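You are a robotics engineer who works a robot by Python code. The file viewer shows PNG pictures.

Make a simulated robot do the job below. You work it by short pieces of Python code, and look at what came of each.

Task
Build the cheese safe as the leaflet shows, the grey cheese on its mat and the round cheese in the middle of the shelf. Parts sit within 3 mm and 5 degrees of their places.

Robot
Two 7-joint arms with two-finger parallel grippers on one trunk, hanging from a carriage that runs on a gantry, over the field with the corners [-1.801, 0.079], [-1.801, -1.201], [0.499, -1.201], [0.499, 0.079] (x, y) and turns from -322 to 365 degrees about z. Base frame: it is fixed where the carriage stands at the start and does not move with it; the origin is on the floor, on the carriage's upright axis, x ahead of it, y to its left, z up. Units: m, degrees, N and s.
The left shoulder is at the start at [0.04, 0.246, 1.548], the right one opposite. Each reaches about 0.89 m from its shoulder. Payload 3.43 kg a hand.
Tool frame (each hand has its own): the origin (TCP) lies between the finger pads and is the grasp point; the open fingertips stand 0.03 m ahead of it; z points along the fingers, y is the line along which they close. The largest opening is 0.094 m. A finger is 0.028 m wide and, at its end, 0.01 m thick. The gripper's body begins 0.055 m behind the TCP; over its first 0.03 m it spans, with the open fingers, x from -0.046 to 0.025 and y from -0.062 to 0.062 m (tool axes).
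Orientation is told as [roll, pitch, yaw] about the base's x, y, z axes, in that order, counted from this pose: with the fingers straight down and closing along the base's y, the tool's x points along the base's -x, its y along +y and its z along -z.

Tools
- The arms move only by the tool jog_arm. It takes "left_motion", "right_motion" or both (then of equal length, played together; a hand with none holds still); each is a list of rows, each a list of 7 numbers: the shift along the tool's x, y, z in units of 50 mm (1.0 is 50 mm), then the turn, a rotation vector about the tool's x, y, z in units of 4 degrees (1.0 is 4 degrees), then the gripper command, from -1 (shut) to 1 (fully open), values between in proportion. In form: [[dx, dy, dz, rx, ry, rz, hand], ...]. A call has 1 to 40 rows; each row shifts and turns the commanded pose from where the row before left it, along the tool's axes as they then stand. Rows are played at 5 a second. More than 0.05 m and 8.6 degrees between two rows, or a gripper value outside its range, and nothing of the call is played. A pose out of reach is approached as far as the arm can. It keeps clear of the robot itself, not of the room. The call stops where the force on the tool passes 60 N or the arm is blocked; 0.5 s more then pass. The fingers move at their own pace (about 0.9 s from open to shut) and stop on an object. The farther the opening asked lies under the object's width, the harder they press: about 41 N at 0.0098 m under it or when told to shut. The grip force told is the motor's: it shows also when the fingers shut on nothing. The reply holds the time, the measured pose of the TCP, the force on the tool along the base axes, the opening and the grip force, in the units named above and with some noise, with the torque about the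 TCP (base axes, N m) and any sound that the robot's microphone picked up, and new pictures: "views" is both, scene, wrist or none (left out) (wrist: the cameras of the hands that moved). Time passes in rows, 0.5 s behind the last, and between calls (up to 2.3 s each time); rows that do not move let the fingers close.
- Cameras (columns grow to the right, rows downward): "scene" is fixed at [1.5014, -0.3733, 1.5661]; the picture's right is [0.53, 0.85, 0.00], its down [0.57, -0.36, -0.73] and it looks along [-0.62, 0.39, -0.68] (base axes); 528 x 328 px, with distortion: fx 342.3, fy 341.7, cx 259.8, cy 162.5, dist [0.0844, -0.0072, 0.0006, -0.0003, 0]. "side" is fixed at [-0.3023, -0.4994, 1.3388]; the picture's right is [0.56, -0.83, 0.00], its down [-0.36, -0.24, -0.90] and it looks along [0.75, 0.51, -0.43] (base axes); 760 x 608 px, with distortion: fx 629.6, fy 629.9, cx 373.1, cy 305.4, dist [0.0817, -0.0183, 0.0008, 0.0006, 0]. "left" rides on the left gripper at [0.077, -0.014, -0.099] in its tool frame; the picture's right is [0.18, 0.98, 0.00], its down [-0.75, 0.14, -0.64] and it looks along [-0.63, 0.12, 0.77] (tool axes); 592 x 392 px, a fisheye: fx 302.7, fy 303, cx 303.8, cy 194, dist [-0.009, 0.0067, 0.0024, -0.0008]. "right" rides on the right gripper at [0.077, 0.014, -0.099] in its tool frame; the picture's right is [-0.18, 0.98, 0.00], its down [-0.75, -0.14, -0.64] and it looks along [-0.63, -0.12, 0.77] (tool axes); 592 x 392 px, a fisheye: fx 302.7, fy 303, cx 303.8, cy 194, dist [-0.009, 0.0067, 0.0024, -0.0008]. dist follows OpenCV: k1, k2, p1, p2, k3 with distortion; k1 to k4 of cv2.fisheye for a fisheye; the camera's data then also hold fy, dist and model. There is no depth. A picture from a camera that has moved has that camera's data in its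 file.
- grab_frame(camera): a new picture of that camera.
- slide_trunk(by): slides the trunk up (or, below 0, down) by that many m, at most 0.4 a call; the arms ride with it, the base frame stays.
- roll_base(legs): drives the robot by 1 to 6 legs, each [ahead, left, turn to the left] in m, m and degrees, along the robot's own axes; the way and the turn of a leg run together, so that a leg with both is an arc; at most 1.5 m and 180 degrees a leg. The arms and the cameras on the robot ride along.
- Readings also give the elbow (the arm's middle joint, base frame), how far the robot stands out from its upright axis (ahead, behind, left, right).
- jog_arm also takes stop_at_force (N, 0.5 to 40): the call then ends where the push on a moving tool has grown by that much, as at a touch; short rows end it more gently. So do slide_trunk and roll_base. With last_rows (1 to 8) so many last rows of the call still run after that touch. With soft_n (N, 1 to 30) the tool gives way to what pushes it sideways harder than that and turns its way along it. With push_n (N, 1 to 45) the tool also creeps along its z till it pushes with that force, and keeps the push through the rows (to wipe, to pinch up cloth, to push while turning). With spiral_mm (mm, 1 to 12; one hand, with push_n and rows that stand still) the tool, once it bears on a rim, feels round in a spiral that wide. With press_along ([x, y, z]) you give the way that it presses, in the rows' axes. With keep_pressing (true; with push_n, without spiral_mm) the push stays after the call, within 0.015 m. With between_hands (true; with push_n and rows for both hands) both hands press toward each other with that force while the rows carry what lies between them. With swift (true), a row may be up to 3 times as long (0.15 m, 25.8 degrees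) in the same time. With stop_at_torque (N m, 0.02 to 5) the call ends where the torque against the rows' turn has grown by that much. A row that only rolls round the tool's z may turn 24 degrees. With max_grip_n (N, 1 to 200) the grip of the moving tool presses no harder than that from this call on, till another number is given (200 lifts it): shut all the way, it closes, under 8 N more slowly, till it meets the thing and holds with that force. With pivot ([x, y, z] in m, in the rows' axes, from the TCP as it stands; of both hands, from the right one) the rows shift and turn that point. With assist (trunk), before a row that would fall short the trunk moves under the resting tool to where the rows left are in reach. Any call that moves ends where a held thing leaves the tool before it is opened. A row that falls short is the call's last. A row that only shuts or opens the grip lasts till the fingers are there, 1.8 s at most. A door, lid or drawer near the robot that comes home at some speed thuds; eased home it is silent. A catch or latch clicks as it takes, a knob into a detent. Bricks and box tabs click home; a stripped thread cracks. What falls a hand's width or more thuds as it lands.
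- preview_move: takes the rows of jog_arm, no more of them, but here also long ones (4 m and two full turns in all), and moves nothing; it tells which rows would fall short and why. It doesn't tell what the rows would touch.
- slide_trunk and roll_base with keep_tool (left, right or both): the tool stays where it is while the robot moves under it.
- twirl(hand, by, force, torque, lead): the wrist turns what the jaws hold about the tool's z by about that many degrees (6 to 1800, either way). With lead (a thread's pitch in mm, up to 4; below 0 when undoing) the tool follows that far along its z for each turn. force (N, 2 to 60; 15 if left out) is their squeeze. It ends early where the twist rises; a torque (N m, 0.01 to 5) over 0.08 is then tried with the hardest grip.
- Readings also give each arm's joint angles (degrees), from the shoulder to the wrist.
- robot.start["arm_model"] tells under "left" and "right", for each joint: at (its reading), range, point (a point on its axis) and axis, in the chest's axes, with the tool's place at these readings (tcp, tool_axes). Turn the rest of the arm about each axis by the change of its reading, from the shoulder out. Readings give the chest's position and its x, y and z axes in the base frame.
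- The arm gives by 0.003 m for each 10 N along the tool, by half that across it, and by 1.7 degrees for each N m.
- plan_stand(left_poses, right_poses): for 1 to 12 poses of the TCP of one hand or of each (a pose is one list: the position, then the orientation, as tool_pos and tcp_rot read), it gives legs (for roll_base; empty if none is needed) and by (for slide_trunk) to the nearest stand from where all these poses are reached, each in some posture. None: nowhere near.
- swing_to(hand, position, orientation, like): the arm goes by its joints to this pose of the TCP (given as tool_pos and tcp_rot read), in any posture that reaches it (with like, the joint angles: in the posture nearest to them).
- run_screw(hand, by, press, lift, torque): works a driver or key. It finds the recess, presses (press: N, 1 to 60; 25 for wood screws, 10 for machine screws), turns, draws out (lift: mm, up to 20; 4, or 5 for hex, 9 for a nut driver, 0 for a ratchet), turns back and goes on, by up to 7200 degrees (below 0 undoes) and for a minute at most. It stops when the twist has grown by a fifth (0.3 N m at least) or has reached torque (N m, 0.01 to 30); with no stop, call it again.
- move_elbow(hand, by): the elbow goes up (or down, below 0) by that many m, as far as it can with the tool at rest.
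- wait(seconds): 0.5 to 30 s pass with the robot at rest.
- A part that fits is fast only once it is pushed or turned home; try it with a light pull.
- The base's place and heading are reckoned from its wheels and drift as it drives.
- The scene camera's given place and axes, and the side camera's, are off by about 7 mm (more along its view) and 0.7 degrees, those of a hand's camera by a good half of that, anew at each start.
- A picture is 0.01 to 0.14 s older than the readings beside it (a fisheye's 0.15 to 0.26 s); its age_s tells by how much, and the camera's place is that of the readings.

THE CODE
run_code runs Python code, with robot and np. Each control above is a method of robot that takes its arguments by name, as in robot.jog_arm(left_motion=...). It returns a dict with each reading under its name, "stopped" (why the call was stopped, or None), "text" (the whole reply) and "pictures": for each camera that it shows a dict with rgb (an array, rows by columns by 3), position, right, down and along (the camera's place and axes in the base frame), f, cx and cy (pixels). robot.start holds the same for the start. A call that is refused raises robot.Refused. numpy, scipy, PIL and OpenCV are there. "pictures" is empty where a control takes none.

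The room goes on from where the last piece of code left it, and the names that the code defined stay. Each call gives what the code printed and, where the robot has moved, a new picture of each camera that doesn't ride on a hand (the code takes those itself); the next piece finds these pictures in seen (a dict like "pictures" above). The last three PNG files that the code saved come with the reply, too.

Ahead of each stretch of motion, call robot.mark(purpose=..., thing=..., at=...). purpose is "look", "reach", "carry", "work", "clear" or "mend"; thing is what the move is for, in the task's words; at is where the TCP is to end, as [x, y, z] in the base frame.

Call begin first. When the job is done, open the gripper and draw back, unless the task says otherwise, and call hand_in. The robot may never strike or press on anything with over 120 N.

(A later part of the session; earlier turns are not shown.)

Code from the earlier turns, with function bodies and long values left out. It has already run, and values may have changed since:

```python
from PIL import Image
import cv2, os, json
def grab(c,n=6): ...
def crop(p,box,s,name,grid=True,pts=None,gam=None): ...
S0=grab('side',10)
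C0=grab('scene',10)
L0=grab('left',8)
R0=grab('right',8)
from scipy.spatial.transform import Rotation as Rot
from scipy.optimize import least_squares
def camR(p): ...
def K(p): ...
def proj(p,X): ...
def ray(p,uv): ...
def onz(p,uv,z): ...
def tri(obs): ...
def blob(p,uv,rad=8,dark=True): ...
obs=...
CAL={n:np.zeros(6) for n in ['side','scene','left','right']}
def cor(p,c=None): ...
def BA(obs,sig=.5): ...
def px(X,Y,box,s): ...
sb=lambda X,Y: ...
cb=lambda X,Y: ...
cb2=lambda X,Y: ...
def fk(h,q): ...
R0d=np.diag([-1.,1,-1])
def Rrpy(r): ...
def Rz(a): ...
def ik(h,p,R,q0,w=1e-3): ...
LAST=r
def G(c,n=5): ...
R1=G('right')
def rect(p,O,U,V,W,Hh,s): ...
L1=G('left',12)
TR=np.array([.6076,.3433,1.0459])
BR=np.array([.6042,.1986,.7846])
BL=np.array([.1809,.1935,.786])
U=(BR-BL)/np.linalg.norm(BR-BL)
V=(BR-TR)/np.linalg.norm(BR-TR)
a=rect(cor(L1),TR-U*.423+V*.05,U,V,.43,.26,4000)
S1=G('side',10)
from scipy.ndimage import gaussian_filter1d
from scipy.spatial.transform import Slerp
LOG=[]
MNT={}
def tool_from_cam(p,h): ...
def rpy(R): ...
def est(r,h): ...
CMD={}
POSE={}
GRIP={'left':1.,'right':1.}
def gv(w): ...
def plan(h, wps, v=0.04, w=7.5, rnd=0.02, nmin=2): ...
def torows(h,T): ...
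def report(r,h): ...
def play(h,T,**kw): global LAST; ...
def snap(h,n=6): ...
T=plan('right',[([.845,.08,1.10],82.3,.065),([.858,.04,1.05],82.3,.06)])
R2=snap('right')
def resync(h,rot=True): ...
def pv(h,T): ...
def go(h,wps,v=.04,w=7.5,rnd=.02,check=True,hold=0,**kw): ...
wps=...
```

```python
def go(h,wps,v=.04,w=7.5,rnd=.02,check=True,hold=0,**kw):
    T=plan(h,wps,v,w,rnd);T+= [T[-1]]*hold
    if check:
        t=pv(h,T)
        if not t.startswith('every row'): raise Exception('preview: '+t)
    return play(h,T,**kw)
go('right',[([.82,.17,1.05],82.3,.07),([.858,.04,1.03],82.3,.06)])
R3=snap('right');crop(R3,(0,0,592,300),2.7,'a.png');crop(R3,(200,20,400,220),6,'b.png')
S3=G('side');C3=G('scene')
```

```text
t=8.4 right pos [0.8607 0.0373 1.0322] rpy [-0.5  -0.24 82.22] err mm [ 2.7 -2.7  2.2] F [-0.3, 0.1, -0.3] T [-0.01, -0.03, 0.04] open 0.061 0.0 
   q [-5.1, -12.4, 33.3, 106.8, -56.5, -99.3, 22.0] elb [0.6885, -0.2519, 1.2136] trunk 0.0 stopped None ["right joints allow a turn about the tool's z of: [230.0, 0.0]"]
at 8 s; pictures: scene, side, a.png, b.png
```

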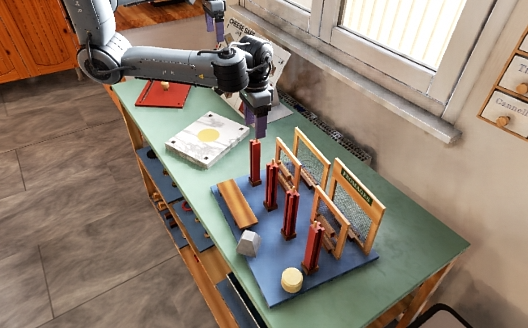

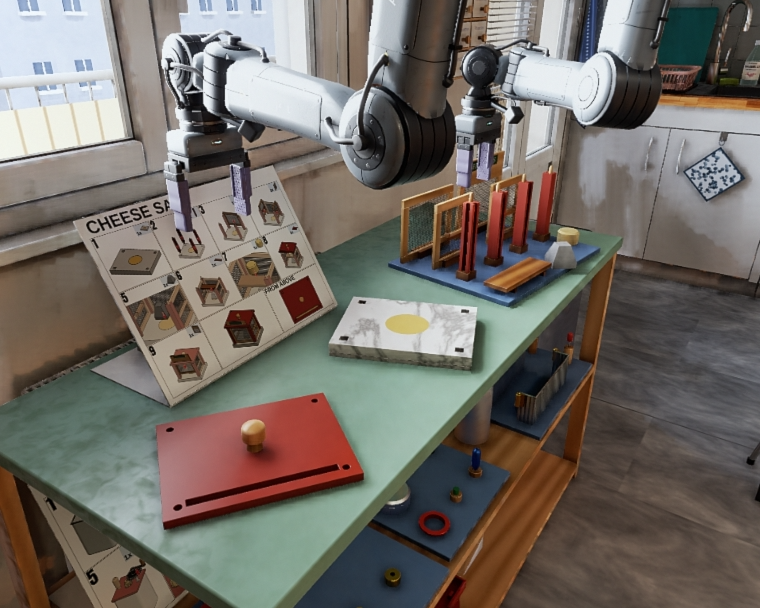

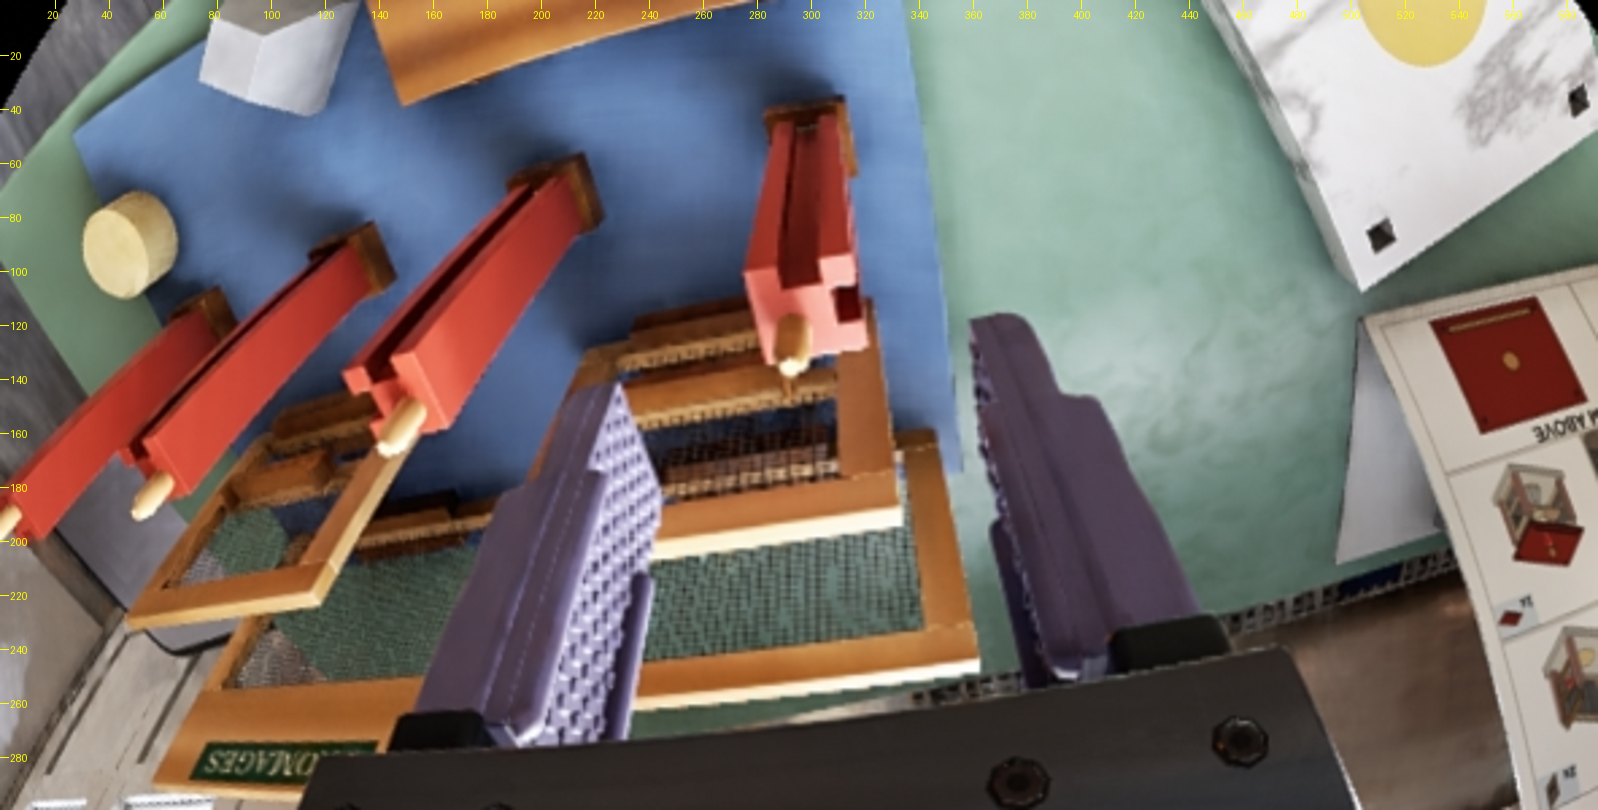

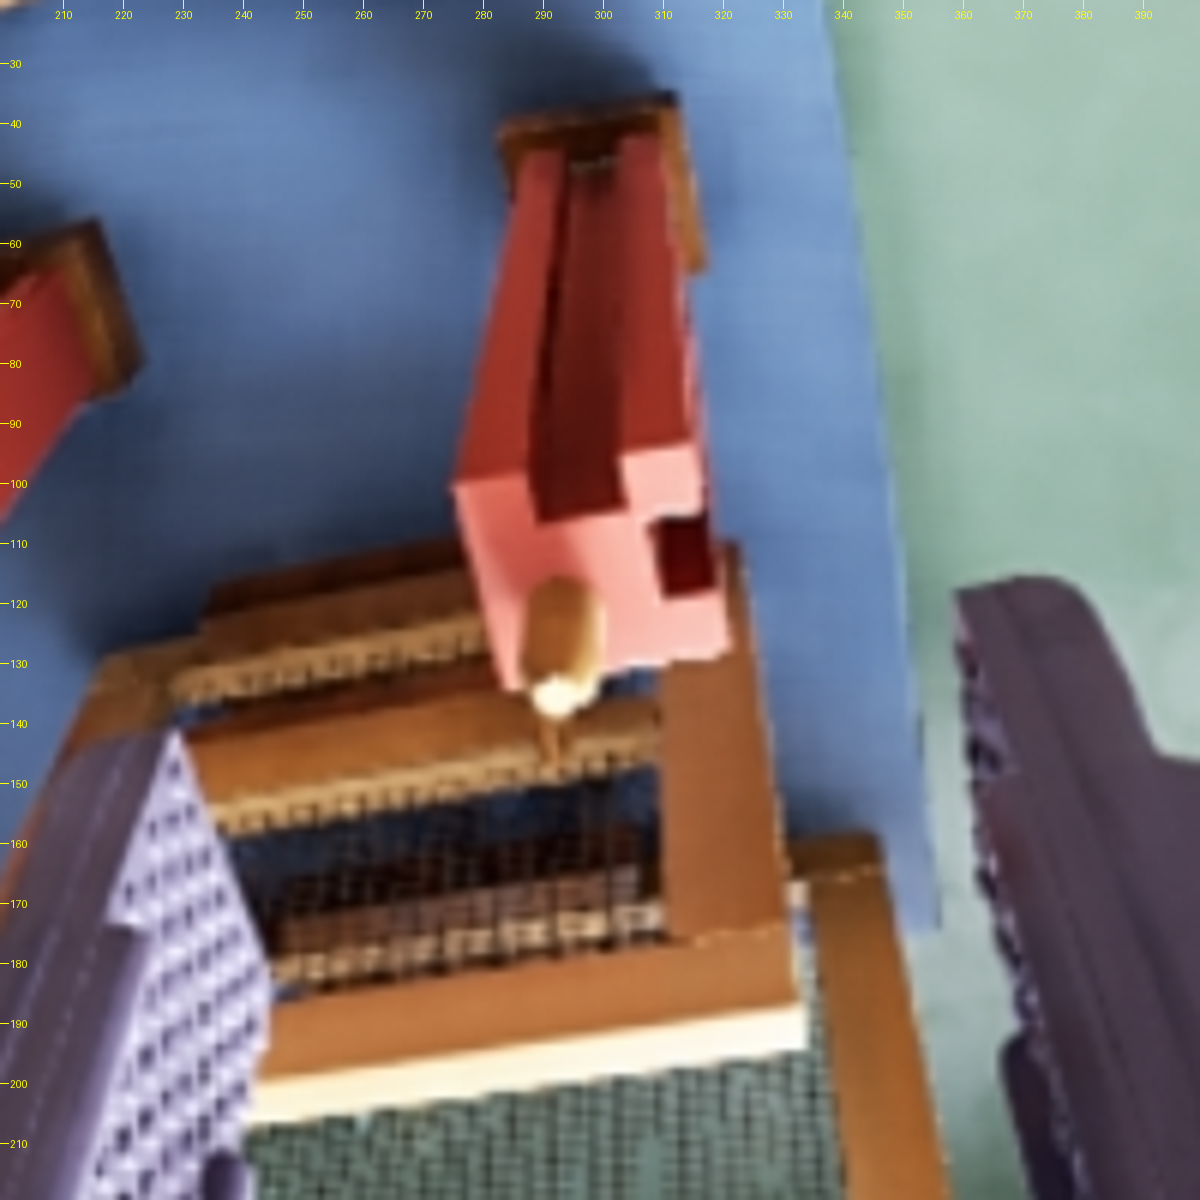

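```python
st=robot.start
for p,h in((L0,'left'),(R0,'right')):
    t1,Ra=tool_from_cam(p,h);p['tool']=((t1+np.array(st[h+'_tool_pos']))/2,R0d.copy());p['pre']=True
S0['pre']=C0['pre']=True
ODO=np.zeros(3)
def cor(p,c=None,odo=None,dp=None):
    c=CAL[p['name']] if c is None else c; odo=ODO if odo is None else odo
    q=dict(p)
    if p['name'] in MNT:
        t,Rt=p['tool']; dp=p.get('dp') if dp is None else dp
        if dp is not None: t=t+dp[:3];Rt=Rot.from_rotvec(dp[3:]).as_matrix()@Rt
        pos=t+Rt@MNT[p['name']][0];R=MNT[p['name']][1]@Rt.T
    else: pos=p['position'];R=camR(p)
    pos=pos+c[:3]@R;R=Rot.from_rotvec(c[3:]).as_matrix()@R
    if p.get('pre') or p['name'] not in MNT:
        Z=Rz(np.degrees(odo[2]));o=np.array([.49,-.26,0]);pos=Z@(pos-o)+o+np.r_[odo[:2],0];R=R@Z.T
    q['position']=pos;q['right'],q['down'],q['along']=R;return q
def intool(p,c=None):
    q=dict(p);q['tool']=(np.zeros(3),np.eye(3));q['pre']=False;q['dp']=None;return cor(q,c)
def add(k,p,uv): obs.setdefault(k,[]).append((p,np.array(uv,float)))
f3=lambda X,Y:px(X,Y,(0,0),2.7); z3=lambda X,Y:px(X,Y,(200,20),6)
add('B',R3,blob(R3,f3(1381,236)));add('A',R3,blob(R3,f3(1578,101)));add('T2',R3,f3(73,134));add('T1',R3,z3(940,930));add('bk0',R3,f3(979,666));add('s10',R3,z3(806.5,1024.5));add('s20',R3,f3(318,599));add('f1',R3,f3(155,783));add('pin2',R3,f3(385,448));add('pin1',R3,z3(555,698))
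add('pin3',R3,f3(138,514));add('pin3',C0,(293.2,185.8));add('s21',R3,f3(127,622));add('s21',C0,(348.3,224.5))
add('sh3',R3,f3(402,106));add('sh3',S0,sb(718,890)[1]);add('sh3',C0,cb(380,638)[1])
add('lb',R3,f3(1336,565));add('lb',R2,f3(1219,308));add('lb',R1,px(845,98,(0,0),2));add('lb',C0,px(888,922,(195,10),9))
add('T1',R2,f3(756,157));add('T3',R2,f3(162,333));add('T3',R1,px(55,166,(0,0),2));add('T3',C0,(378.7,255.3));add('bk0',R2,f3(675,193));add('bk1',R2,f3(251,322));add('s11',R2,f3(230,131));add('f0',R2,f3(149,384))
add('lTR',R2,f3(1486,551));add('lTR',R1,px(1080,185,(0,0),2));add('lTR',C0,px(860,392,(195,10),9))
add('B',L1,blob(L1,px(216,39,(0,0),2.5)));add('l0',L1,px(1136,44,(0,0),2.5))
# fingertip corners: (hand, sx, y, uv)
fr=lambda X,Y:px(X,Y,(150,95),5)
FING=[('right',1,-.047,fr(245,263)),('right',-1,-.047,fr(339,466)),('right',1,.047,fr(1215,91)),('right',1,-.0305,z3(177,728)),('right',-1,-.0305,z3(275,985)),('right',1,.0305,z3(953,592)),
('left',1,-.047,px(945,528,(55,25),6)),('left',1,.047,px(648,590,(250,0),4)),('left',-1,.047,px(574,757,(250,0),4))]
FG=np.array([.014,.03,0.])
from scipy.sparse import lil_matrix
def BA(sig=.5,extra=None):
    global ODO,FG
    names=list(CAL);keys=[k for k in obs if len(obs[k])>1]
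    ims={}
    for i,k in enumerate(keys):
        for p,uv in obs[k]: ims.setdefault(id(p),[p,[],[],[]]);e=ims[id(p)];e[1].append(i);e[2].append(uv);e[3].append(.25 if len(k)==1 else sig)
    ims=list(ims.values());hi=[e[0] for e in ims if e[0]['name'] in MNT];hid={id(p):i for i,p in enumerate(hi)}
    X0=np.array([tri([(cor(p),uv) for p,uv in obs[k]])[0] for k in keys]);n0=30+6*len(hi)
    def f(x):
        c={n:x[6*i:6*i+6] for i,n in enumerate(names)};odo=x[24:27];fg=x[27:30];dp=x[30:n0].reshape(-1,6);X=x[n0:].reshape(-1,3);r=[]
        for p,ix,uv,sg in ims:
            q=cor(p,c[p['name']],odo,dp[hid[id(p)]] if id(p) in hid else None)
            r.append(((proj(q,X[ix])-np.array(uv))/np.array(sg)[:,None]).ravel())
        tc={h:intool(p,c[h]) for h,p in(('left',L1),('right',R1))}
        for h,sx,y,uv in FING: r.append((proj(tc[h],[sx*fg[0],y+np.sign(y)*fg[2],fg[1]])[0]-uv)/.6)
        r.append((fg-[.014,.03,0])/[.001,.001,.0007])
        for n in names:
            s=1 if n in('side','scene') else .55
            r.append(c[n][:3]/(np.array([.005,.005,.008])*s));r.append(c[n][3:]/(np.radians(.5)*s))
        r.append(odo/[.008,.008,.012]);r.append((dp/[.0005,.0005,.0005,.001,.001,.001]).ravel())
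        D=dict(zip(keys,X))
        for grp in (['A','B','C','D'],['T0','T1','T2','T3'],['l0','l1','l2'],['bk0','bk1','s10','s11','s20','s21']):
            z=np.array([D[k][2] for k in grp]);r.append((z-z.mean())/.0002)
        if extra: r.append(extra(D))
        return np.concatenate(r)
    x0=np.r_[np.concatenate([CAL[n] for n in names]),ODO,FG,np.zeros(6*len(hi)),X0.ravel()]
    s=least_squares(f,x0,x_scale=.001,loss='soft_l1',f_scale=1.5,max_nfev=40)
    for i,n in enumerate(names): CAL[n]=s.x[6*i:6*i+6]; print(n,np.round(CAL[n][:3]*1000,2),np.round(np.degrees(CAL[n][3:]),2))
    ODO=s.x[24:27];FG=s.x[27:30];print('odo',ODO,'fg',FG,'cost',2*s.cost,len(s.fun)-len(s.x))
    for p,d in zip(hi,s.x[30:n0].reshape(-1,6)): p['dp']=d
    return dict(zip(keys,s.x[n0:].reshape(-1,3)))
PT=BA()
for k in PT: print(k,PT[k],[tuple(np.round(proj(cor(p),PT[k])[0]-uv,1).tolist()) for p,uv in obs[k]])
for h,sx,y,uv in FING: print(h,np.round(proj(intool(L1 if h=='left' else R1),[sx*FG[0],y+np.sign(y)*FG[2],FG[1]])[0]-uv,1))
for a,b in ['AB','BC','CD','DA',('l0','l1'),('l1','l2'),('bk0','bk1'),('s10','s11'),('s20','s21'),('f0','f1'),('T0','T2'),('T0','T1')]: print(a,b,np.linalg.norm(PT[a]-PT[b]),np.degrees(np.arctan2(*(PT[b]-PT[a])[1::-1])))
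for z in(.958,.96):
    c4=onz(cor(R3),[z3(452,485),z3(695,443),z3(733,652),z3(502,692)],z);print(c4.mean(0),np.linalg.norm(c4-np.roll(c4,1,0),axis=1))
```

```text
side [-1.39  3.31 -0.39] [ 0.17 -0.32  0.06]
scene [ 2.56 -7.88 -9.88] [-0.02 -1.2  -0.43]
left [-2.15 -2.42  6.66] [-0.16  0.4  -0.03]
right [ 2.41 -2.95  3.1 ] [ 0.28 -0.24 -0.37]
odo [ 0.0012  0.0003 -0.0013] fg [0.0134 0.0294 0.0004] cost 90.74313619269132 125
A [0.4717 0.081  0.803 ] [(-0.1, 0.1), (-0.0, -0.0), (-0.1, 0.0), (-0.0, 0.0)]
B [0.6101 0.1389 0.8031] [(0.0, -0.1), (0.0, -0.1), (0.1, -0.0), (-0.1, 0.0), (-0.0, 0.0), (0.1, -0.2)]
C [ 0.6867 -0.0462  0.803 ] [(0.0, 0.0), (-0.0, -0.1), (-0.0, 0.1), (0.0, -0.0)]
D [ 0.5484 -0.1042  0.803 ] [(-0.0, 0.0), (0.2, 0.1), (-0.1, -0.0)]
T0 [ 0.7976 -0.0904  0.7869] [(0.3, -0.5), (-0.4, 0.0), (0.3, -0.2)]
T1 [0.8428 0.228  0.7869] [(-0.2, 0.1), (0.3, 0.0), (0.2, -0.2), (-0.4, 0.0)]
T2 [ 1.2161 -0.1477  0.7869] [(0.1, -0.2), (0.1, 0.1), (0.2, -0.1)]
bk0 [0.8502 0.197  0.9392] [(-0.5, 0.2), (-0.2, -0.0), (0.2, -0.1), (0.4, -0.3), (-0.8, 0.2)]
bk1 [1.0348 0.1705 0.9391] [(-0.0, -0.4), (0.1, -0.3), (0.0, 0.6), (0.2, -0.2)]
s10 [0.8593 0.1194 0.9392] [(-0.3, 0.3), (-0.1, -0.3), (-0.4, -0.3), (-0.2, 0.1)]
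s11 [0.9944 0.1004 0.9392] [(0.0, -0.1), (-0.0, -0.1), (-0.0, 0.0)]
s20 [1.0781 0.0893 0.9392] [(-0.0, 0.1), (0.4, -0.4), (-0.1, -0.2)]
f0 [1.0591 0.1626 0.9838] [(0.1, 0.1), (0.1, -0.2), (-0.0, -0.0)]
f1 [1.2439 0.1355 0.9834] [(0.0, -0.1), (-0.3, 0.5), (0.1, 0.3)]
pin1 [0.8661 0.0424 0.9758] [(0.3, 0.1), (0.1, 0.1), (0.1, 0.0)]
pin2 [0.9669 0.0271 0.9773] [(0.5, 0.5), (-0.2, -0.1), (0.1, 0.2)]
pin4 [ 1.1848 -0.0115  0.9771] [(0.2, 0.2), (0.1, -0.2)]
l0 [0.1415 0.1413 0.7898] [(0.1, 0.0), (0.0, 0.2), (0.1, 0.1)]
l1 [0.3084 0.0178 0.7898] [(-0.0, -0.0), (-0.1, 0.2)]
l2 [ 0.2146 -0.1102  0.7898] [(0.0, 0.0), (0.0, -0.1)]
pin3 [1.0759 0.012  0.977 ] [(-0.0, -0.0), (0.1, -0.0)]
s21 [1.2141 0.0682 0.9392] [(-0.0, -0.1), (0.1, -0.1)]
sh3 [ 1.0099 -0.0464  0.8088] [(-0.0, -0.1), (-0.3, -0.2), (-0.1, 0.2)]
lb [0.6074 0.388  0.7817] [(-0.1, 0.2), (-0.3, 0.1), (0.5, -0.2), (-0.1, 0.4)]
T3 [1.2606 0.1666 0.7869] [(2.7, 1.9), (-0.4, -1.3), (-0.1, 0.9)]
lTR [0.6055 0.35   1.0422] [(0.5, 0.0), (-0.3, 0.1), (-0.2, 0.1)]
right [ 0.2 -0. ]
right [-0.4  0.5]
right [0.5 0.5]
right [ 0.  -0.4]
right [-0.1 -0.3]
right [-0.1 -0.4]
left [0.2 0.5]
left [-0.2 -0.6]
left [-0.2  0. ]
A B 0.15003845309334396 22.695457252602374
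B C 0.20022136354863115 -67.53125977255179
C D 0.1499757702331863 -157.24041614263257
D A 0.20038897258635113 112.48687923025723
l0 l1 0.20758401552853298 -36.50111008855424
l1 l2 0.15872130157722628 -126.20928297239355
bk0 bk1 0.1864835794822048 -8.155903760006032
s10 s11 0.13638271075058211 -8.021723554225
s20 s21 0.13767199580034226 -8.807343256677125
f0 f1 0.18670735649623918 -8.335603257483175
T0 T2 0.42244096553779675 -7.793715451105035
T0 T1 0.3215641074064991 81.91270174586606
[0.8611 0.0388 0.958 ] [0.0243 0.0244 0.024  0.0248]
[0.8608 0.0379 0.96  ] [0.024  0.0241 0.0237 0.0245]
at 8 s; pictures: none, as the robot has not moved
```

```python
from scipy.ndimage import map_coordinates
def onplane(p,uv,P0,n):
    d=ray(p,uv);n=np.array(n,float);t=((np.array(P0)-p['position'])@n)/(d@n);return p['position']+d*t[:,None]
tc=intool(R1)
print('rib base',onplane(tc,[fr(167,424),fr(270,605)],[0,-.0474,0],[0,1,0]),'rib top',onplane(tc,[fr(195,428)],[.0134,0,0],[1,0,0]),onplane(tc,[fr(297,620),fr(262,770)],[-.0134,0,0],[1,0,0]))
def box_edges(c,R,h,cam,skip=()):
    E=[];cl=R.T@(cam-c);h=np.array(h)
    for ax in range(3):
        i,j=[k for k in range(3) if k!=ax]
        for si in(-1,1):
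            for sj in(-1,1):
                if si*cl[i]>h[i] or sj*cl[j]>h[j]:
                    a=np.zeros(3);a[i]=si;a[j]=sj
                    if any(s(a) for s in skip): continue
                    b=a.copy();a[ax]=-1;b[ax]=1;E.append((a,b))
    return E
def gripmask(p):
    a=cv2.GaussianBlur(p['rgb'],(0,0),1).astype(int)
    m=((a[...,2]>a[...,1]+6)&(a[...,0]>a[...,1]+2)&(a[...,2]>a[...,0]-12)).astype(np.uint8)
    m=cv2.morphologyEx(m,cv2.MORPH_OPEN,np.ones((5,5),np.uint8));m=cv2.dilate(cv2.morphologyEx(m,cv2.MORPH_CLOSE,np.ones((9,9),np.uint8)),np.ones((7,7),np.uint8))
    if p['name'] in MNT:
        m[:105]=0
        poly=np.array([[100,262],[500,215],[530,290],[560,392],[70,392]])
        if p['name']=='left': poly[:,0]=605-poly[:,0]
        cv2.fillPoly(m,[poly],1)
    return m>0
def find_edge(p,uv,nr,rng,thr=6):
    ts=np.arange(-rng-.5,rng+.51,.25);pts=uv[:,None,:]+ts[None,:,None]*nr[:,None,:]
    a=p['rgb'].astype(float)
    prof=np.stack([map_coordinates(a[...,k],[pts[...,1],pts[...,0]],order=1,mode='nearest') for k in range(3)],-1)
    g=np.linalg.norm(gaussian_filter1d(prof,2,axis=1,order=1,mode='nearest'),axis=2)*4
    gw=g*np.exp(-.5*(ts/(rng*1.0))**2);loc=np.zeros_like(g,bool);loc[:,2:-2]=(g[:,2:-2]>=g[:,1:-3])&(g[:,2:-2]>=g[:,3:-1])
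    i=np.argmax(gw*loc,1);n=np.arange(len(i));ok=loc[n,i]&(g[n,i]>thr);i=np.clip(i,1,len(ts)-2)
    dd=(g[n,i-1]-g[n,i+1])/(2*(g[n,i-1]-2*g[n,i]+g[n,i+1])-1e-9)
    t=ts[i]+.25*np.clip(dd,-1,1);Hh,W=a.shape[:2]
    ok&=(uv[:,0]>3)&(uv[:,0]<W-4)&(uv[:,1]>3)&(uv[:,1]<Hh-4)
    if 'mask' in p: ok&=~p['mask'][np.clip(uv[:,1].round().astype(int),0,Hh-1),np.clip(uv[:,0].round().astype(int),0,W-1)]
    return uv+t[:,None]*nr,ok
def seg(a,b,n=14,m=.08):
    t=np.linspace(m,1-m,n)[:,None];a=np.array(a,float);b=np.array(b,float);return a+(b-a)*t,np.tile((b-a)/np.linalg.norm(b-a),(n,1))
def cat(L): return np.vstack([l[0] for l in L]),np.vstack([l[1] for l in L])
def efit(cams,model,x0,sig,rngs=(4,2.5,1.5),verbose=True):
    # model(x,i)->(points,tangents) for camera i
    x0=np.array(x0,float);x=x0.copy();sig=np.array(sig,float)
    for c in cams:
        if 'mask' not in c: c['mask']=gripmask(c)
    for rng in rngs:
        M=[]
        for i,c in enumerate(cams):
            X,Tg=model(x,i);uv=proj(c,X);d=proj(c,X+Tg*1e-4)-uv;d/=np.linalg.norm(d,axis=1,keepdims=True);nr=np.c_[-d[:,1],d[:,0]]
            m,ok=find_edge(c,uv,nr,rng);M.append((m,nr,ok))
        def f(y): return np.concatenate([((proj(c,model(y,i)[0])-m)*nr).sum(1)[ok]/.5 for i,(c,(m,nr,ok)) in enumerate(zip(cams,M))]+[np.tile((y-x0)/sig/3,9)])
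        s=least_squares(f,x,x_scale=sig,loss='cauchy',f_scale=max(1,rng/2));x=s.x
    sd=np.sqrt(np.diag(np.linalg.pinv(s.jac.T@s.jac)))
    if verbose: print('fit',x,'\n sd',sd,'n',[int(m[2].sum()) for m in M],'med px',round(np.median(np.abs(s.fun[:-9*len(x)]))*.5,2))
    efit.M=M
    return x
def show(c,X,name,s=None,pad=15,gam=None):
    uv=proj(c,X);Hh,W=c['rgb'].shape[:2]
    b=(int(max(uv[:,0].min()-pad,0)),int(max(uv[:,1].min()-pad,0)),int(min(uv[:,0].max()+pad,W)),int(min(uv[:,1].max()+pad,Hh)))
    s=s or min(8,900/max(b[2]-b[0],b[3]-b[1]))
    return crop(c,b,s,name,pts=uv,gam=gam)
def montage(ims,name):
    W=sum(i.width for i in ims);o=Image.new('RGB',(W,max(i.height for i in ims)));x=0
    for i in ims:o.paste(i,(x,0));x+=i.width
    o.save(name)
def boxpose(x):
    # x: top centre xyz, yaw, tilt x, tilt y (deg), sizes lx ly lz
    R=Rot.from_rotvec(np.radians([x[4],x[5],0])).as_matrix()@Rz(x[3]);h=np.array(x[6:9])/2
    return np.array(x[:3])-R[:,2]*h[2],R,h
def fitbox(cams,x0,sig,skip=(),name='a.png',n=14,rngs=(4,2.5,1.5),size=700):
    c,R,h=boxpose(x0);UU=[]
    for cam in cams:
        E=box_edges(c,R,h,cam['position'],skip)
        UU.append(cat([seg(a,b,int(np.clip(np.linalg.norm(np.diff(proj(cam,[c+R@(a*h),c+R@(b*h)]),axis=0))/3,2,30))) for a,b in E]))
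    def model(x,i):
        c,R,h=boxpose(x);return c+(UU[i][0]*h)@R.T,UU[i][1]@R.T
    x=efit(cams,model,x0,sig,rngs)
    if name:
        ims=[]
        for i,cam in enumerate(cams):
            X=model(x,i)[0];uv=proj(cam,X);ims.append(show(cam,X,'/tmp/t.png',s=min(7,size/(np.ptp(np.clip(uv,0,700),axis=0).max()+30))))
        montage(ims,name)
    return x
nobot=(lambda a:a[2]<0,)
xp1=fitbox([cor(R3),cor(S3),cor(C3)],[.861,.0385,.959,-8,0,0,.024,.024,.152],[.003,.003,.002,3,.3,.3,.001,.001,.0001],nobot)
```

```text
rib base [[ 0.0133 -0.0474  0.0034]
 [-0.0097 -0.0474  0.0044]] rib top [[ 0.0134 -0.044   0.0017]] [[-0.0134 -0.0464  0.0059]
 [-0.0134 -0.0455 -0.0131]]
fit [ 0.8612  0.0382  0.9592 -9.3194 -0.0389 -0.3784  0.0234  0.024   0.152 ] 
 sd [0.0001 0.0002 0.0005 0.4646 0.1527 0.122  0.0001 0.0002 0.0001] n [99, 77, 42] med px 0.32
at 8 s; pictures: t.png, a.png
```

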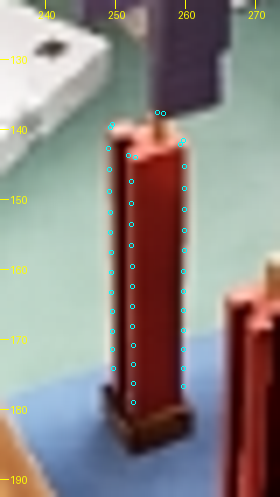

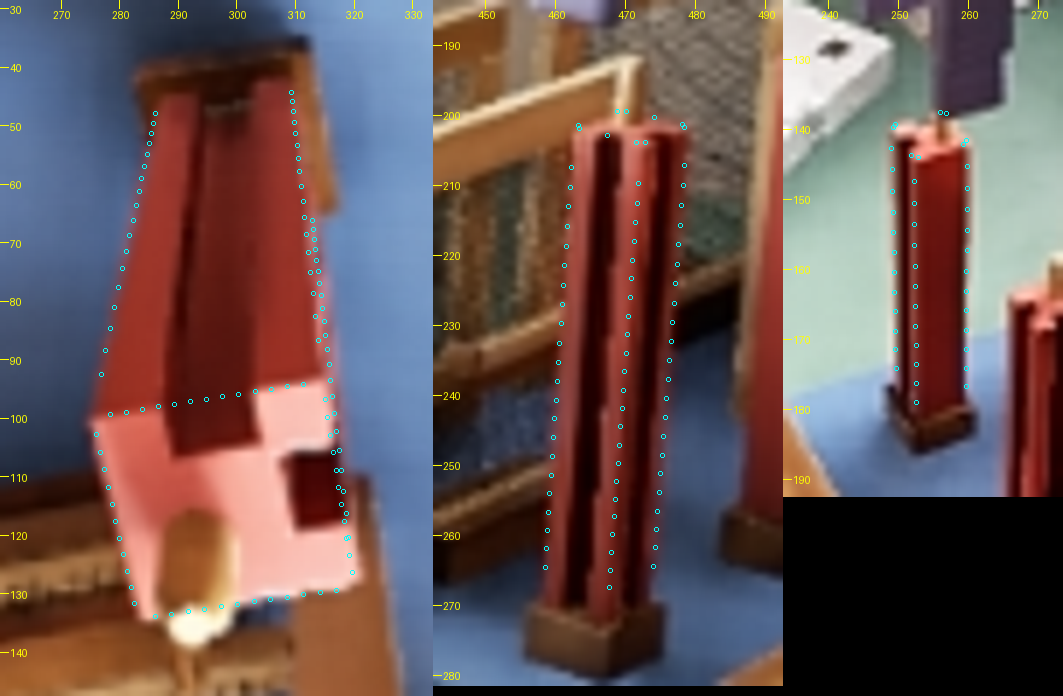

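```python
def show(c,X,name=None,s=None,pad=15,gam=None):
    uv=proj(c,X);Hh,W=c['rgb'].shape[:2]
    b=(int(max(uv[:,0].min()-pad,0)),int(max(uv[:,1].min()-pad,0)),int(min(uv[:,0].max()+pad,W)),int(min(uv[:,1].max()+pad,Hh)))
    s=s or min(8,900/max(b[2]-b[0],b[3]-b[1]))
    return crop(c,b,s,name if name and not name.startswith('/tmp') else '/tmp/t.bmp',pts=uv,gam=gam)
for l in LOG: print(l['h'],l['cam'],l['tool'],l['fk'],l['chest'],np.round(rpy(l['Rcam']),2),np.round(rpy(l['Rtool']),2),np.round(rpy(l['A']@l['Rfk']),2))
resync('right')
robot.mark(purpose='reach',thing='first post',at=[.8611,.0383,.966])
go('right',[([.8611,.0383,.966],82.0,.05)],v=.03)
R4=snap('right');crop(R4,(0,0,592,300),2.7,'a.png')
```

```text
left [0.3204 0.2035 1.0673] [0.3203 0.2054 1.0658] [0.3181 0.2037 1.0651] [ 0.4925 -0.2623  1.5474] [-0.03 -0.03 82.65] [ 0.  -0.1 82.7] [ 0.03  0.02 82.61]
right [0.7736 0.3276 1.1119] [0.7747 0.3288 1.1125] [0.7739 0.3283 1.1119] [ 0.4925 -0.2623  1.5474] [-0.05 -0.   82.69] [ 0.   0.  82.7] [-0.05 -0.08 82.65]
right [0.8079 0.21   1.1059] [0.807  0.2117 1.1055] [0.8065 0.2095 1.1043] [ 0.4927 -0.2623  1.5472] [ 0.28  0.05 82.66] [ 0.2  0.1 82.6] [ 0.16  0.13 82.8 ]
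right [0.8607 0.0375 1.0317] [0.8607 0.0371 1.0327] [0.8586 0.037  1.0315] [ 0.4928 -0.2623  1.5476] [-0.51 -0.28 82.24] [-0.5 -0.2 82.2] [-0.5  -0.25 82.18]
t=10.0 right pos [0.8588 0.0405 0.9657] rpy [ 0.21  0.2  81.78] err mm [-2.3  2.2 -0.3] F [-1.0, -0.2, 0.0] T [-0.02, 0.01, 0.02] open 0.0508 0.1 
   q [-8.4, 0.4, 21.5, 94.5, -51.4, -85.4, 30.9] elb [0.7521, -0.2732, 1.2093] trunk 0.0 stopped None ["right joints allow a turn about the tool's z of: [260.0, -280.0]"]
at 10 s; pictures: scene, side, a.png
```

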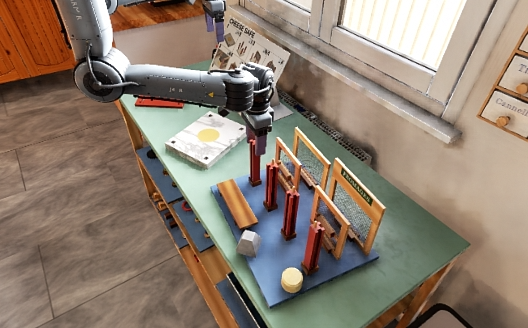

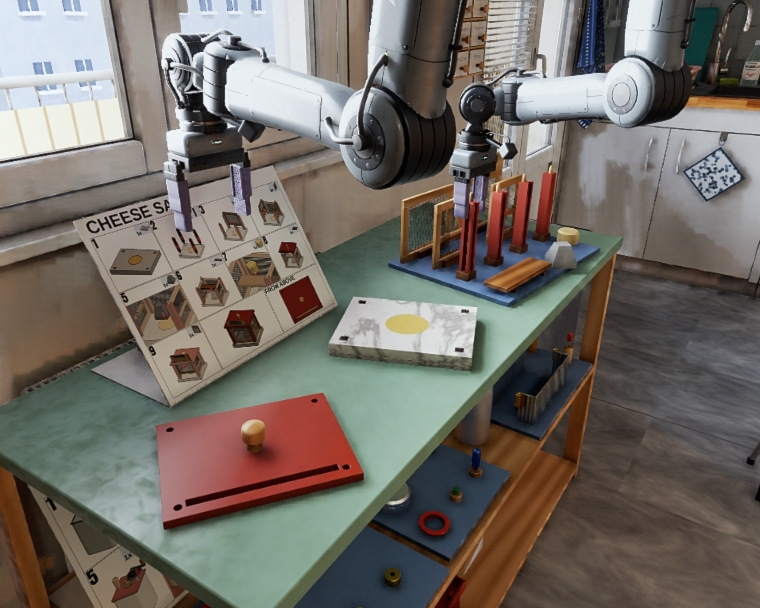

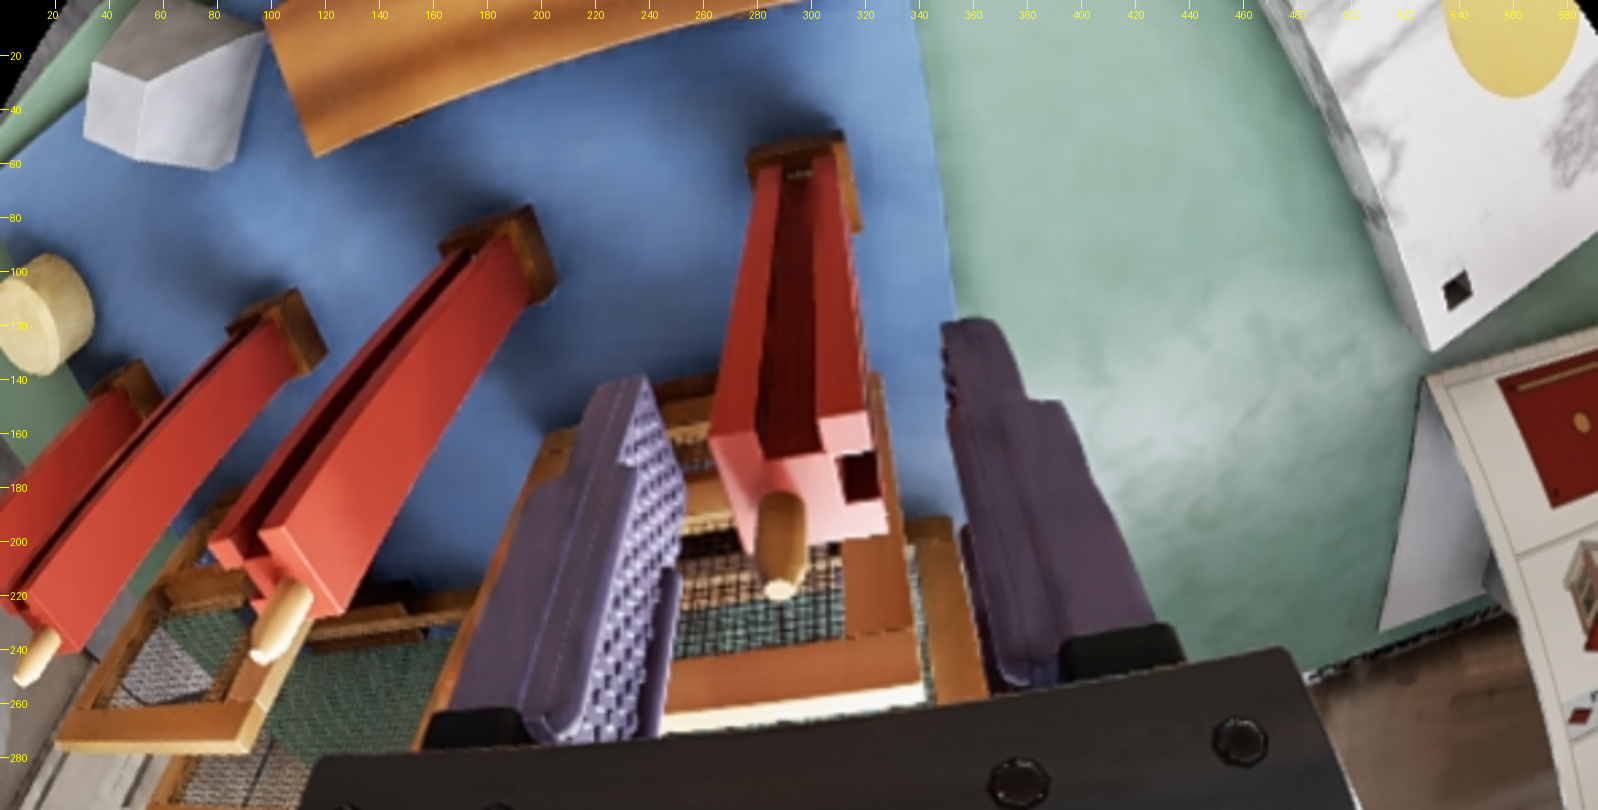

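```python
def post_model(x,cam,gd,L=.152,vis=None,gw=.009,gdp=.006):
    # x: top centre, yaw, tiltx, tilty, width ; gd: signs of the grooved faces (sx,sy) in the post's frame
    R=Rot.from_rotvec(np.radians([x[4],x[5],0])).as_matrix()@Rz(x[3]);h=x[6]/2;g=gw/2
    poly=np.array([[-h,-h],[h,-h],[h,-g],[h-gdp,-g],[h-gdp,g],[h,g],[h,h],[g,h],[g,h-gdp],[-g,h-gdp],[-g,h],[-h,h]])*np.array(gd)
    Ls=[seg(np.r_[poly[i],0],np.r_[poly[(i+1)%12],0],8 if i in(0,11) else 3,.12 if i in(0,11) else .25) for i in range(12)]
    if vis is None:
        cl=R.T@(cam-np.array(x[:3]));vis=[]
        for i in(0,1,2,5,6,7,10,11):
            if any(abs(abs(poly[i][k])-h)<1e-6 and np.sign(poly[i][k])*cl[k]>h+.015 for k in(0,1)): vis.append(i)
        return vis
    Ls+=[seg(np.r_[poly[i],0],np.r_[poly[i],-L],14,.04) for i in vis]
    X,T=cat(Ls);return np.array(x[:3])+X@R.T,T@R.T
def fitpost(cams,x0,gd,sig=(.003,.003,.002,3,.5,.5,.0001),name='a.png',rngs=(4,2.5,1.5),**kw):
    vs=[post_model(x0,c['position'],gd) for c in cams]
    m=lambda x,i:post_model(x,None,gd,vis=vs[i],**kw)
    x=efit(cams,m,x0,sig,rngs)
    if name: montage([show(c,m(x,i)[0],s=5) for i,c in enumerate(cams)],name)
    return x
x=fitpost([cor(R3)],[.8611,.0383,.959,-8,0,0,.024],(-1,-1),name=None)
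x=fitpost([cor(R4)],[.8611,.0383,.959,-8,0,0,.024],(-1,-1),name=None)
x=fitpost([cor(R4)],[.8611,.0383,.959,-8,0,0,.024],(-1,-1),sig=(.003,.003,.0001,3,.5,.5,.0003))
print(R4['tool'][1].T@(x[:3]-R4['tool'][0]))
a=rect(cor(R4),x[:3]+Rz(x[3])@[-.02,.02,0],Rz(x[3])[:,0],-Rz(x[3])[:,1],.04,.04,20000);Image.fromarray(a).save('b.png')
```

```text
fit [ 0.8607  0.038   0.9601 -7.9278  0.1001 -0.4038  0.024 ] 
 sd [0.0002 0.0004 0.001  0.4689 0.305  0.1527 0.0001] n [102] med px 0.24
fit [ 0.8586  0.0396  0.9596 -7.6377  0.0112 -0.3112  0.0239] 
 sd [0.0002 0.0004 0.0006 0.346  0.2385 0.1163 0.0001] n [99] med px 0.29
fit [ 0.8587  0.04    0.959  -7.6076 -0.0363 -0.2996  0.024 ] 
 sd [0.0001 0.0001 0.0001 0.3604 0.2349 0.1184 0.0001] n [99] med px 0.26
[0.0005 0.     0.0067]
at 10 s; pictures: a.png, b.png
```

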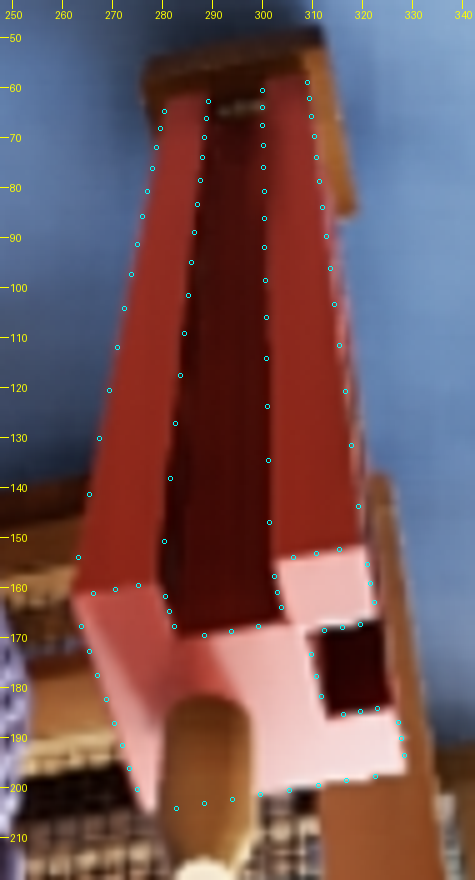

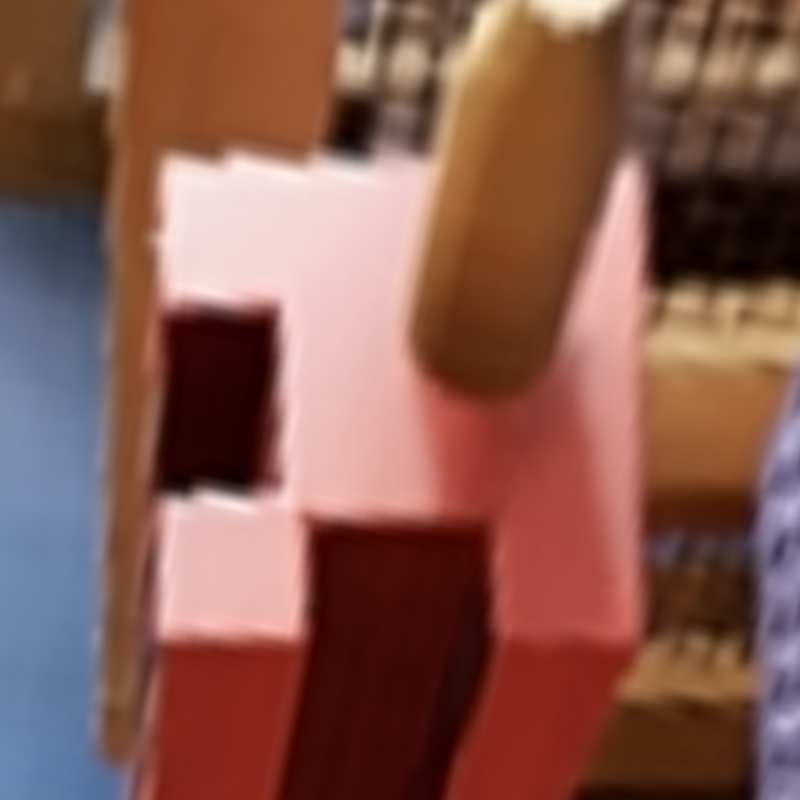

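```python
for l in LOG[-2:]: print(l['h'],l['cam'],l['tool'],l['fk'],l['chest'],np.round(rpy(l['Rcam']),2),np.round(rpy(l['Rtool']),2),np.round(rpy(l['A']@l['Rfk']),2))
for p in (R3,R4): t,R=tool_from_cam(p,'right');print(t,rpy(R),p['age_s'],p.get('dp'))
for i in range(3):
    p=robot.grab_frame(camera='right')['pictures']['right'];t,R=tool_from_cam(p,'right');print(t,rpy(R),p['age_s'])
R4b=snap('right')
x=fitpost([cor(R4b)],[.8611,.0383,.959,-8,0,0,.024],(-1,-1),name=None)
print(proj(cor(R4b),PT['B']),blob(R4b,f3(1457,290)),blob(R4,f3(1457,290)))
```

```text
right [0.8607 0.0375 1.0317] [0.8607 0.0371 1.0327] [0.8586 0.037  1.0315] [ 0.4928 -0.2623  1.5476] [-0.51 -0.28 82.24] [-0.5 -0.2 82.2] [-0.5  -0.25 82.18]
right [0.8584 0.0395 0.9657] [0.8593 0.0416 0.9658] [0.8587 0.0404 0.9651] [ 0.4928 -0.2622  1.5476] [ 0.33  0.2  81.75] [ 0.1  0.2 81.8] [ 0.25  0.22 81.83]
[0.8607 0.0375 1.0317] [-0.5084 -0.2815 82.2382] 0.173 [-0.0003  0.0004 -0.0002  0.0002  0.0001 -0.0001]
[0.8584 0.0395 0.9657] [ 0.3274  0.2005 81.7532] 0.166 None
[0.8584 0.0395 0.9657] [ 0.3274  0.2005 81.7532] 0.166
[0.8584 0.0395 0.9657] [ 0.3274  0.2005 81.7532] 0.166
[0.8584 0.0395 0.9657] [ 0.3274  0.2005 81.7532] 0.166
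fit [ 0.8586  0.0396  0.9597 -7.6588  0.0205 -0.3158  0.0239] 
 sd [0.0002 0.0004 0.0006 0.3484 0.2393 0.117  0.0001] n [99] med px 0.28
[[537.8962 106.4679]] [539.4908 107.1286] [539.4921 107.1276]
at 10 s; pictures: none, as the robot has not moved
```

```python
def est(r,h):
    p=robot.grab_frame(camera=h)['pictures'][h]
    t1,Ra=tool_from_cam(p,h); t2=np.array(r[h+'_tool_pos']);Rb=Rrpy(r[h+'_tcp_rot'])
    t,Rq,_=fk(h,r[h+'_joint angles']); A=np.array(r['chest axes']).T; t3=A@t+np.array(r['chest position'])
    LOG.append(dict(h=h,clock=r['clock'],cam=t1,tool=t2,fk=t3,fkc=t,Rcam=Ra,Rtool=Rb,Rfk=Rq,chest=np.array(r['chest position']),A=A,cmd=CMD[h][0].copy(),F=r[h+'_ft_force'],q=r[h+'_joint angles']))
    if np.linalg.norm(r[h+'_ft_force'])>5: return (t1+t2)/2,Rot.from_matrix([Ra,Rb]).mean().as_matrix()
    return (t1+t2+2*(t3+FKB))/4,Rot.from_matrix([Ra,Rb,A@Rq]).mean().as_matrix()
FKB=np.array([0,0,.0008])
def grip(h,w,**kw):
    return play(h,[(CMD[h][0],CMD[h][1],gv(w))],**kw)
grip('right',0)
PY=22.6
robot.mark(purpose='carry',thing='first post',at=[.6867,-.0462,.962])
p=CMD['right'][0].copy()
go('right',[(p+[0,0,.05],None,None),([.72,-.03,1.012],PY+5,None),(np.r_[PT['C'][:2],.992],PY,None)],v=.03,rnd=.012,hold=2)
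R5=snap('right');S5=G('side');C5=G('scene')
crop(R5,(0,0,592,300),2.7,'a.png');montage([crop(S5,(430,270,500,330),10,'/tmp/t.bmp'),crop(C5,(180,125,230,175),12,'/tmp/t.bmp')],'b.png')
```

```text
t=11.2 right pos [0.8589 0.0405 0.9658] rpy [ 0.22  0.21 81.76] err mm [-2.2  2.2 -0.2] F [-0.6, 0.3, -0.7] T [0.01, -0.06, -0.02] open 0.0234 41.1 
   q [-8.4, 0.4, 21.5, 94.5, -51.3, -85.4, 30.9] elb [0.7521, -0.2732, 1.2093] trunk 0.0 stopped None ["right joints allow a turn about the tool's z of: [260.0, -280.0]"]
t=14.3 right pos [ 0.6847 -0.0445  0.9931] rpy [-0.06 -0.02 22.56] err mm [-1.9  1.7  1.1] F [0.3, 0.4, -0.1] T [-0.01, -0.03, 0.03] open 0.0234 41.3 
   q [-27.3, 9.0, -13.5, 115.3, -26.8, -86.4, 103.0] elb [0.772, -0.383, 1.2343] trunk 0.0 stopped None ["right joints allow a turn about the tool's z of: [150.0, -320.0]"]
at 14 s; pictures: scene, side, a.png, b.png
```

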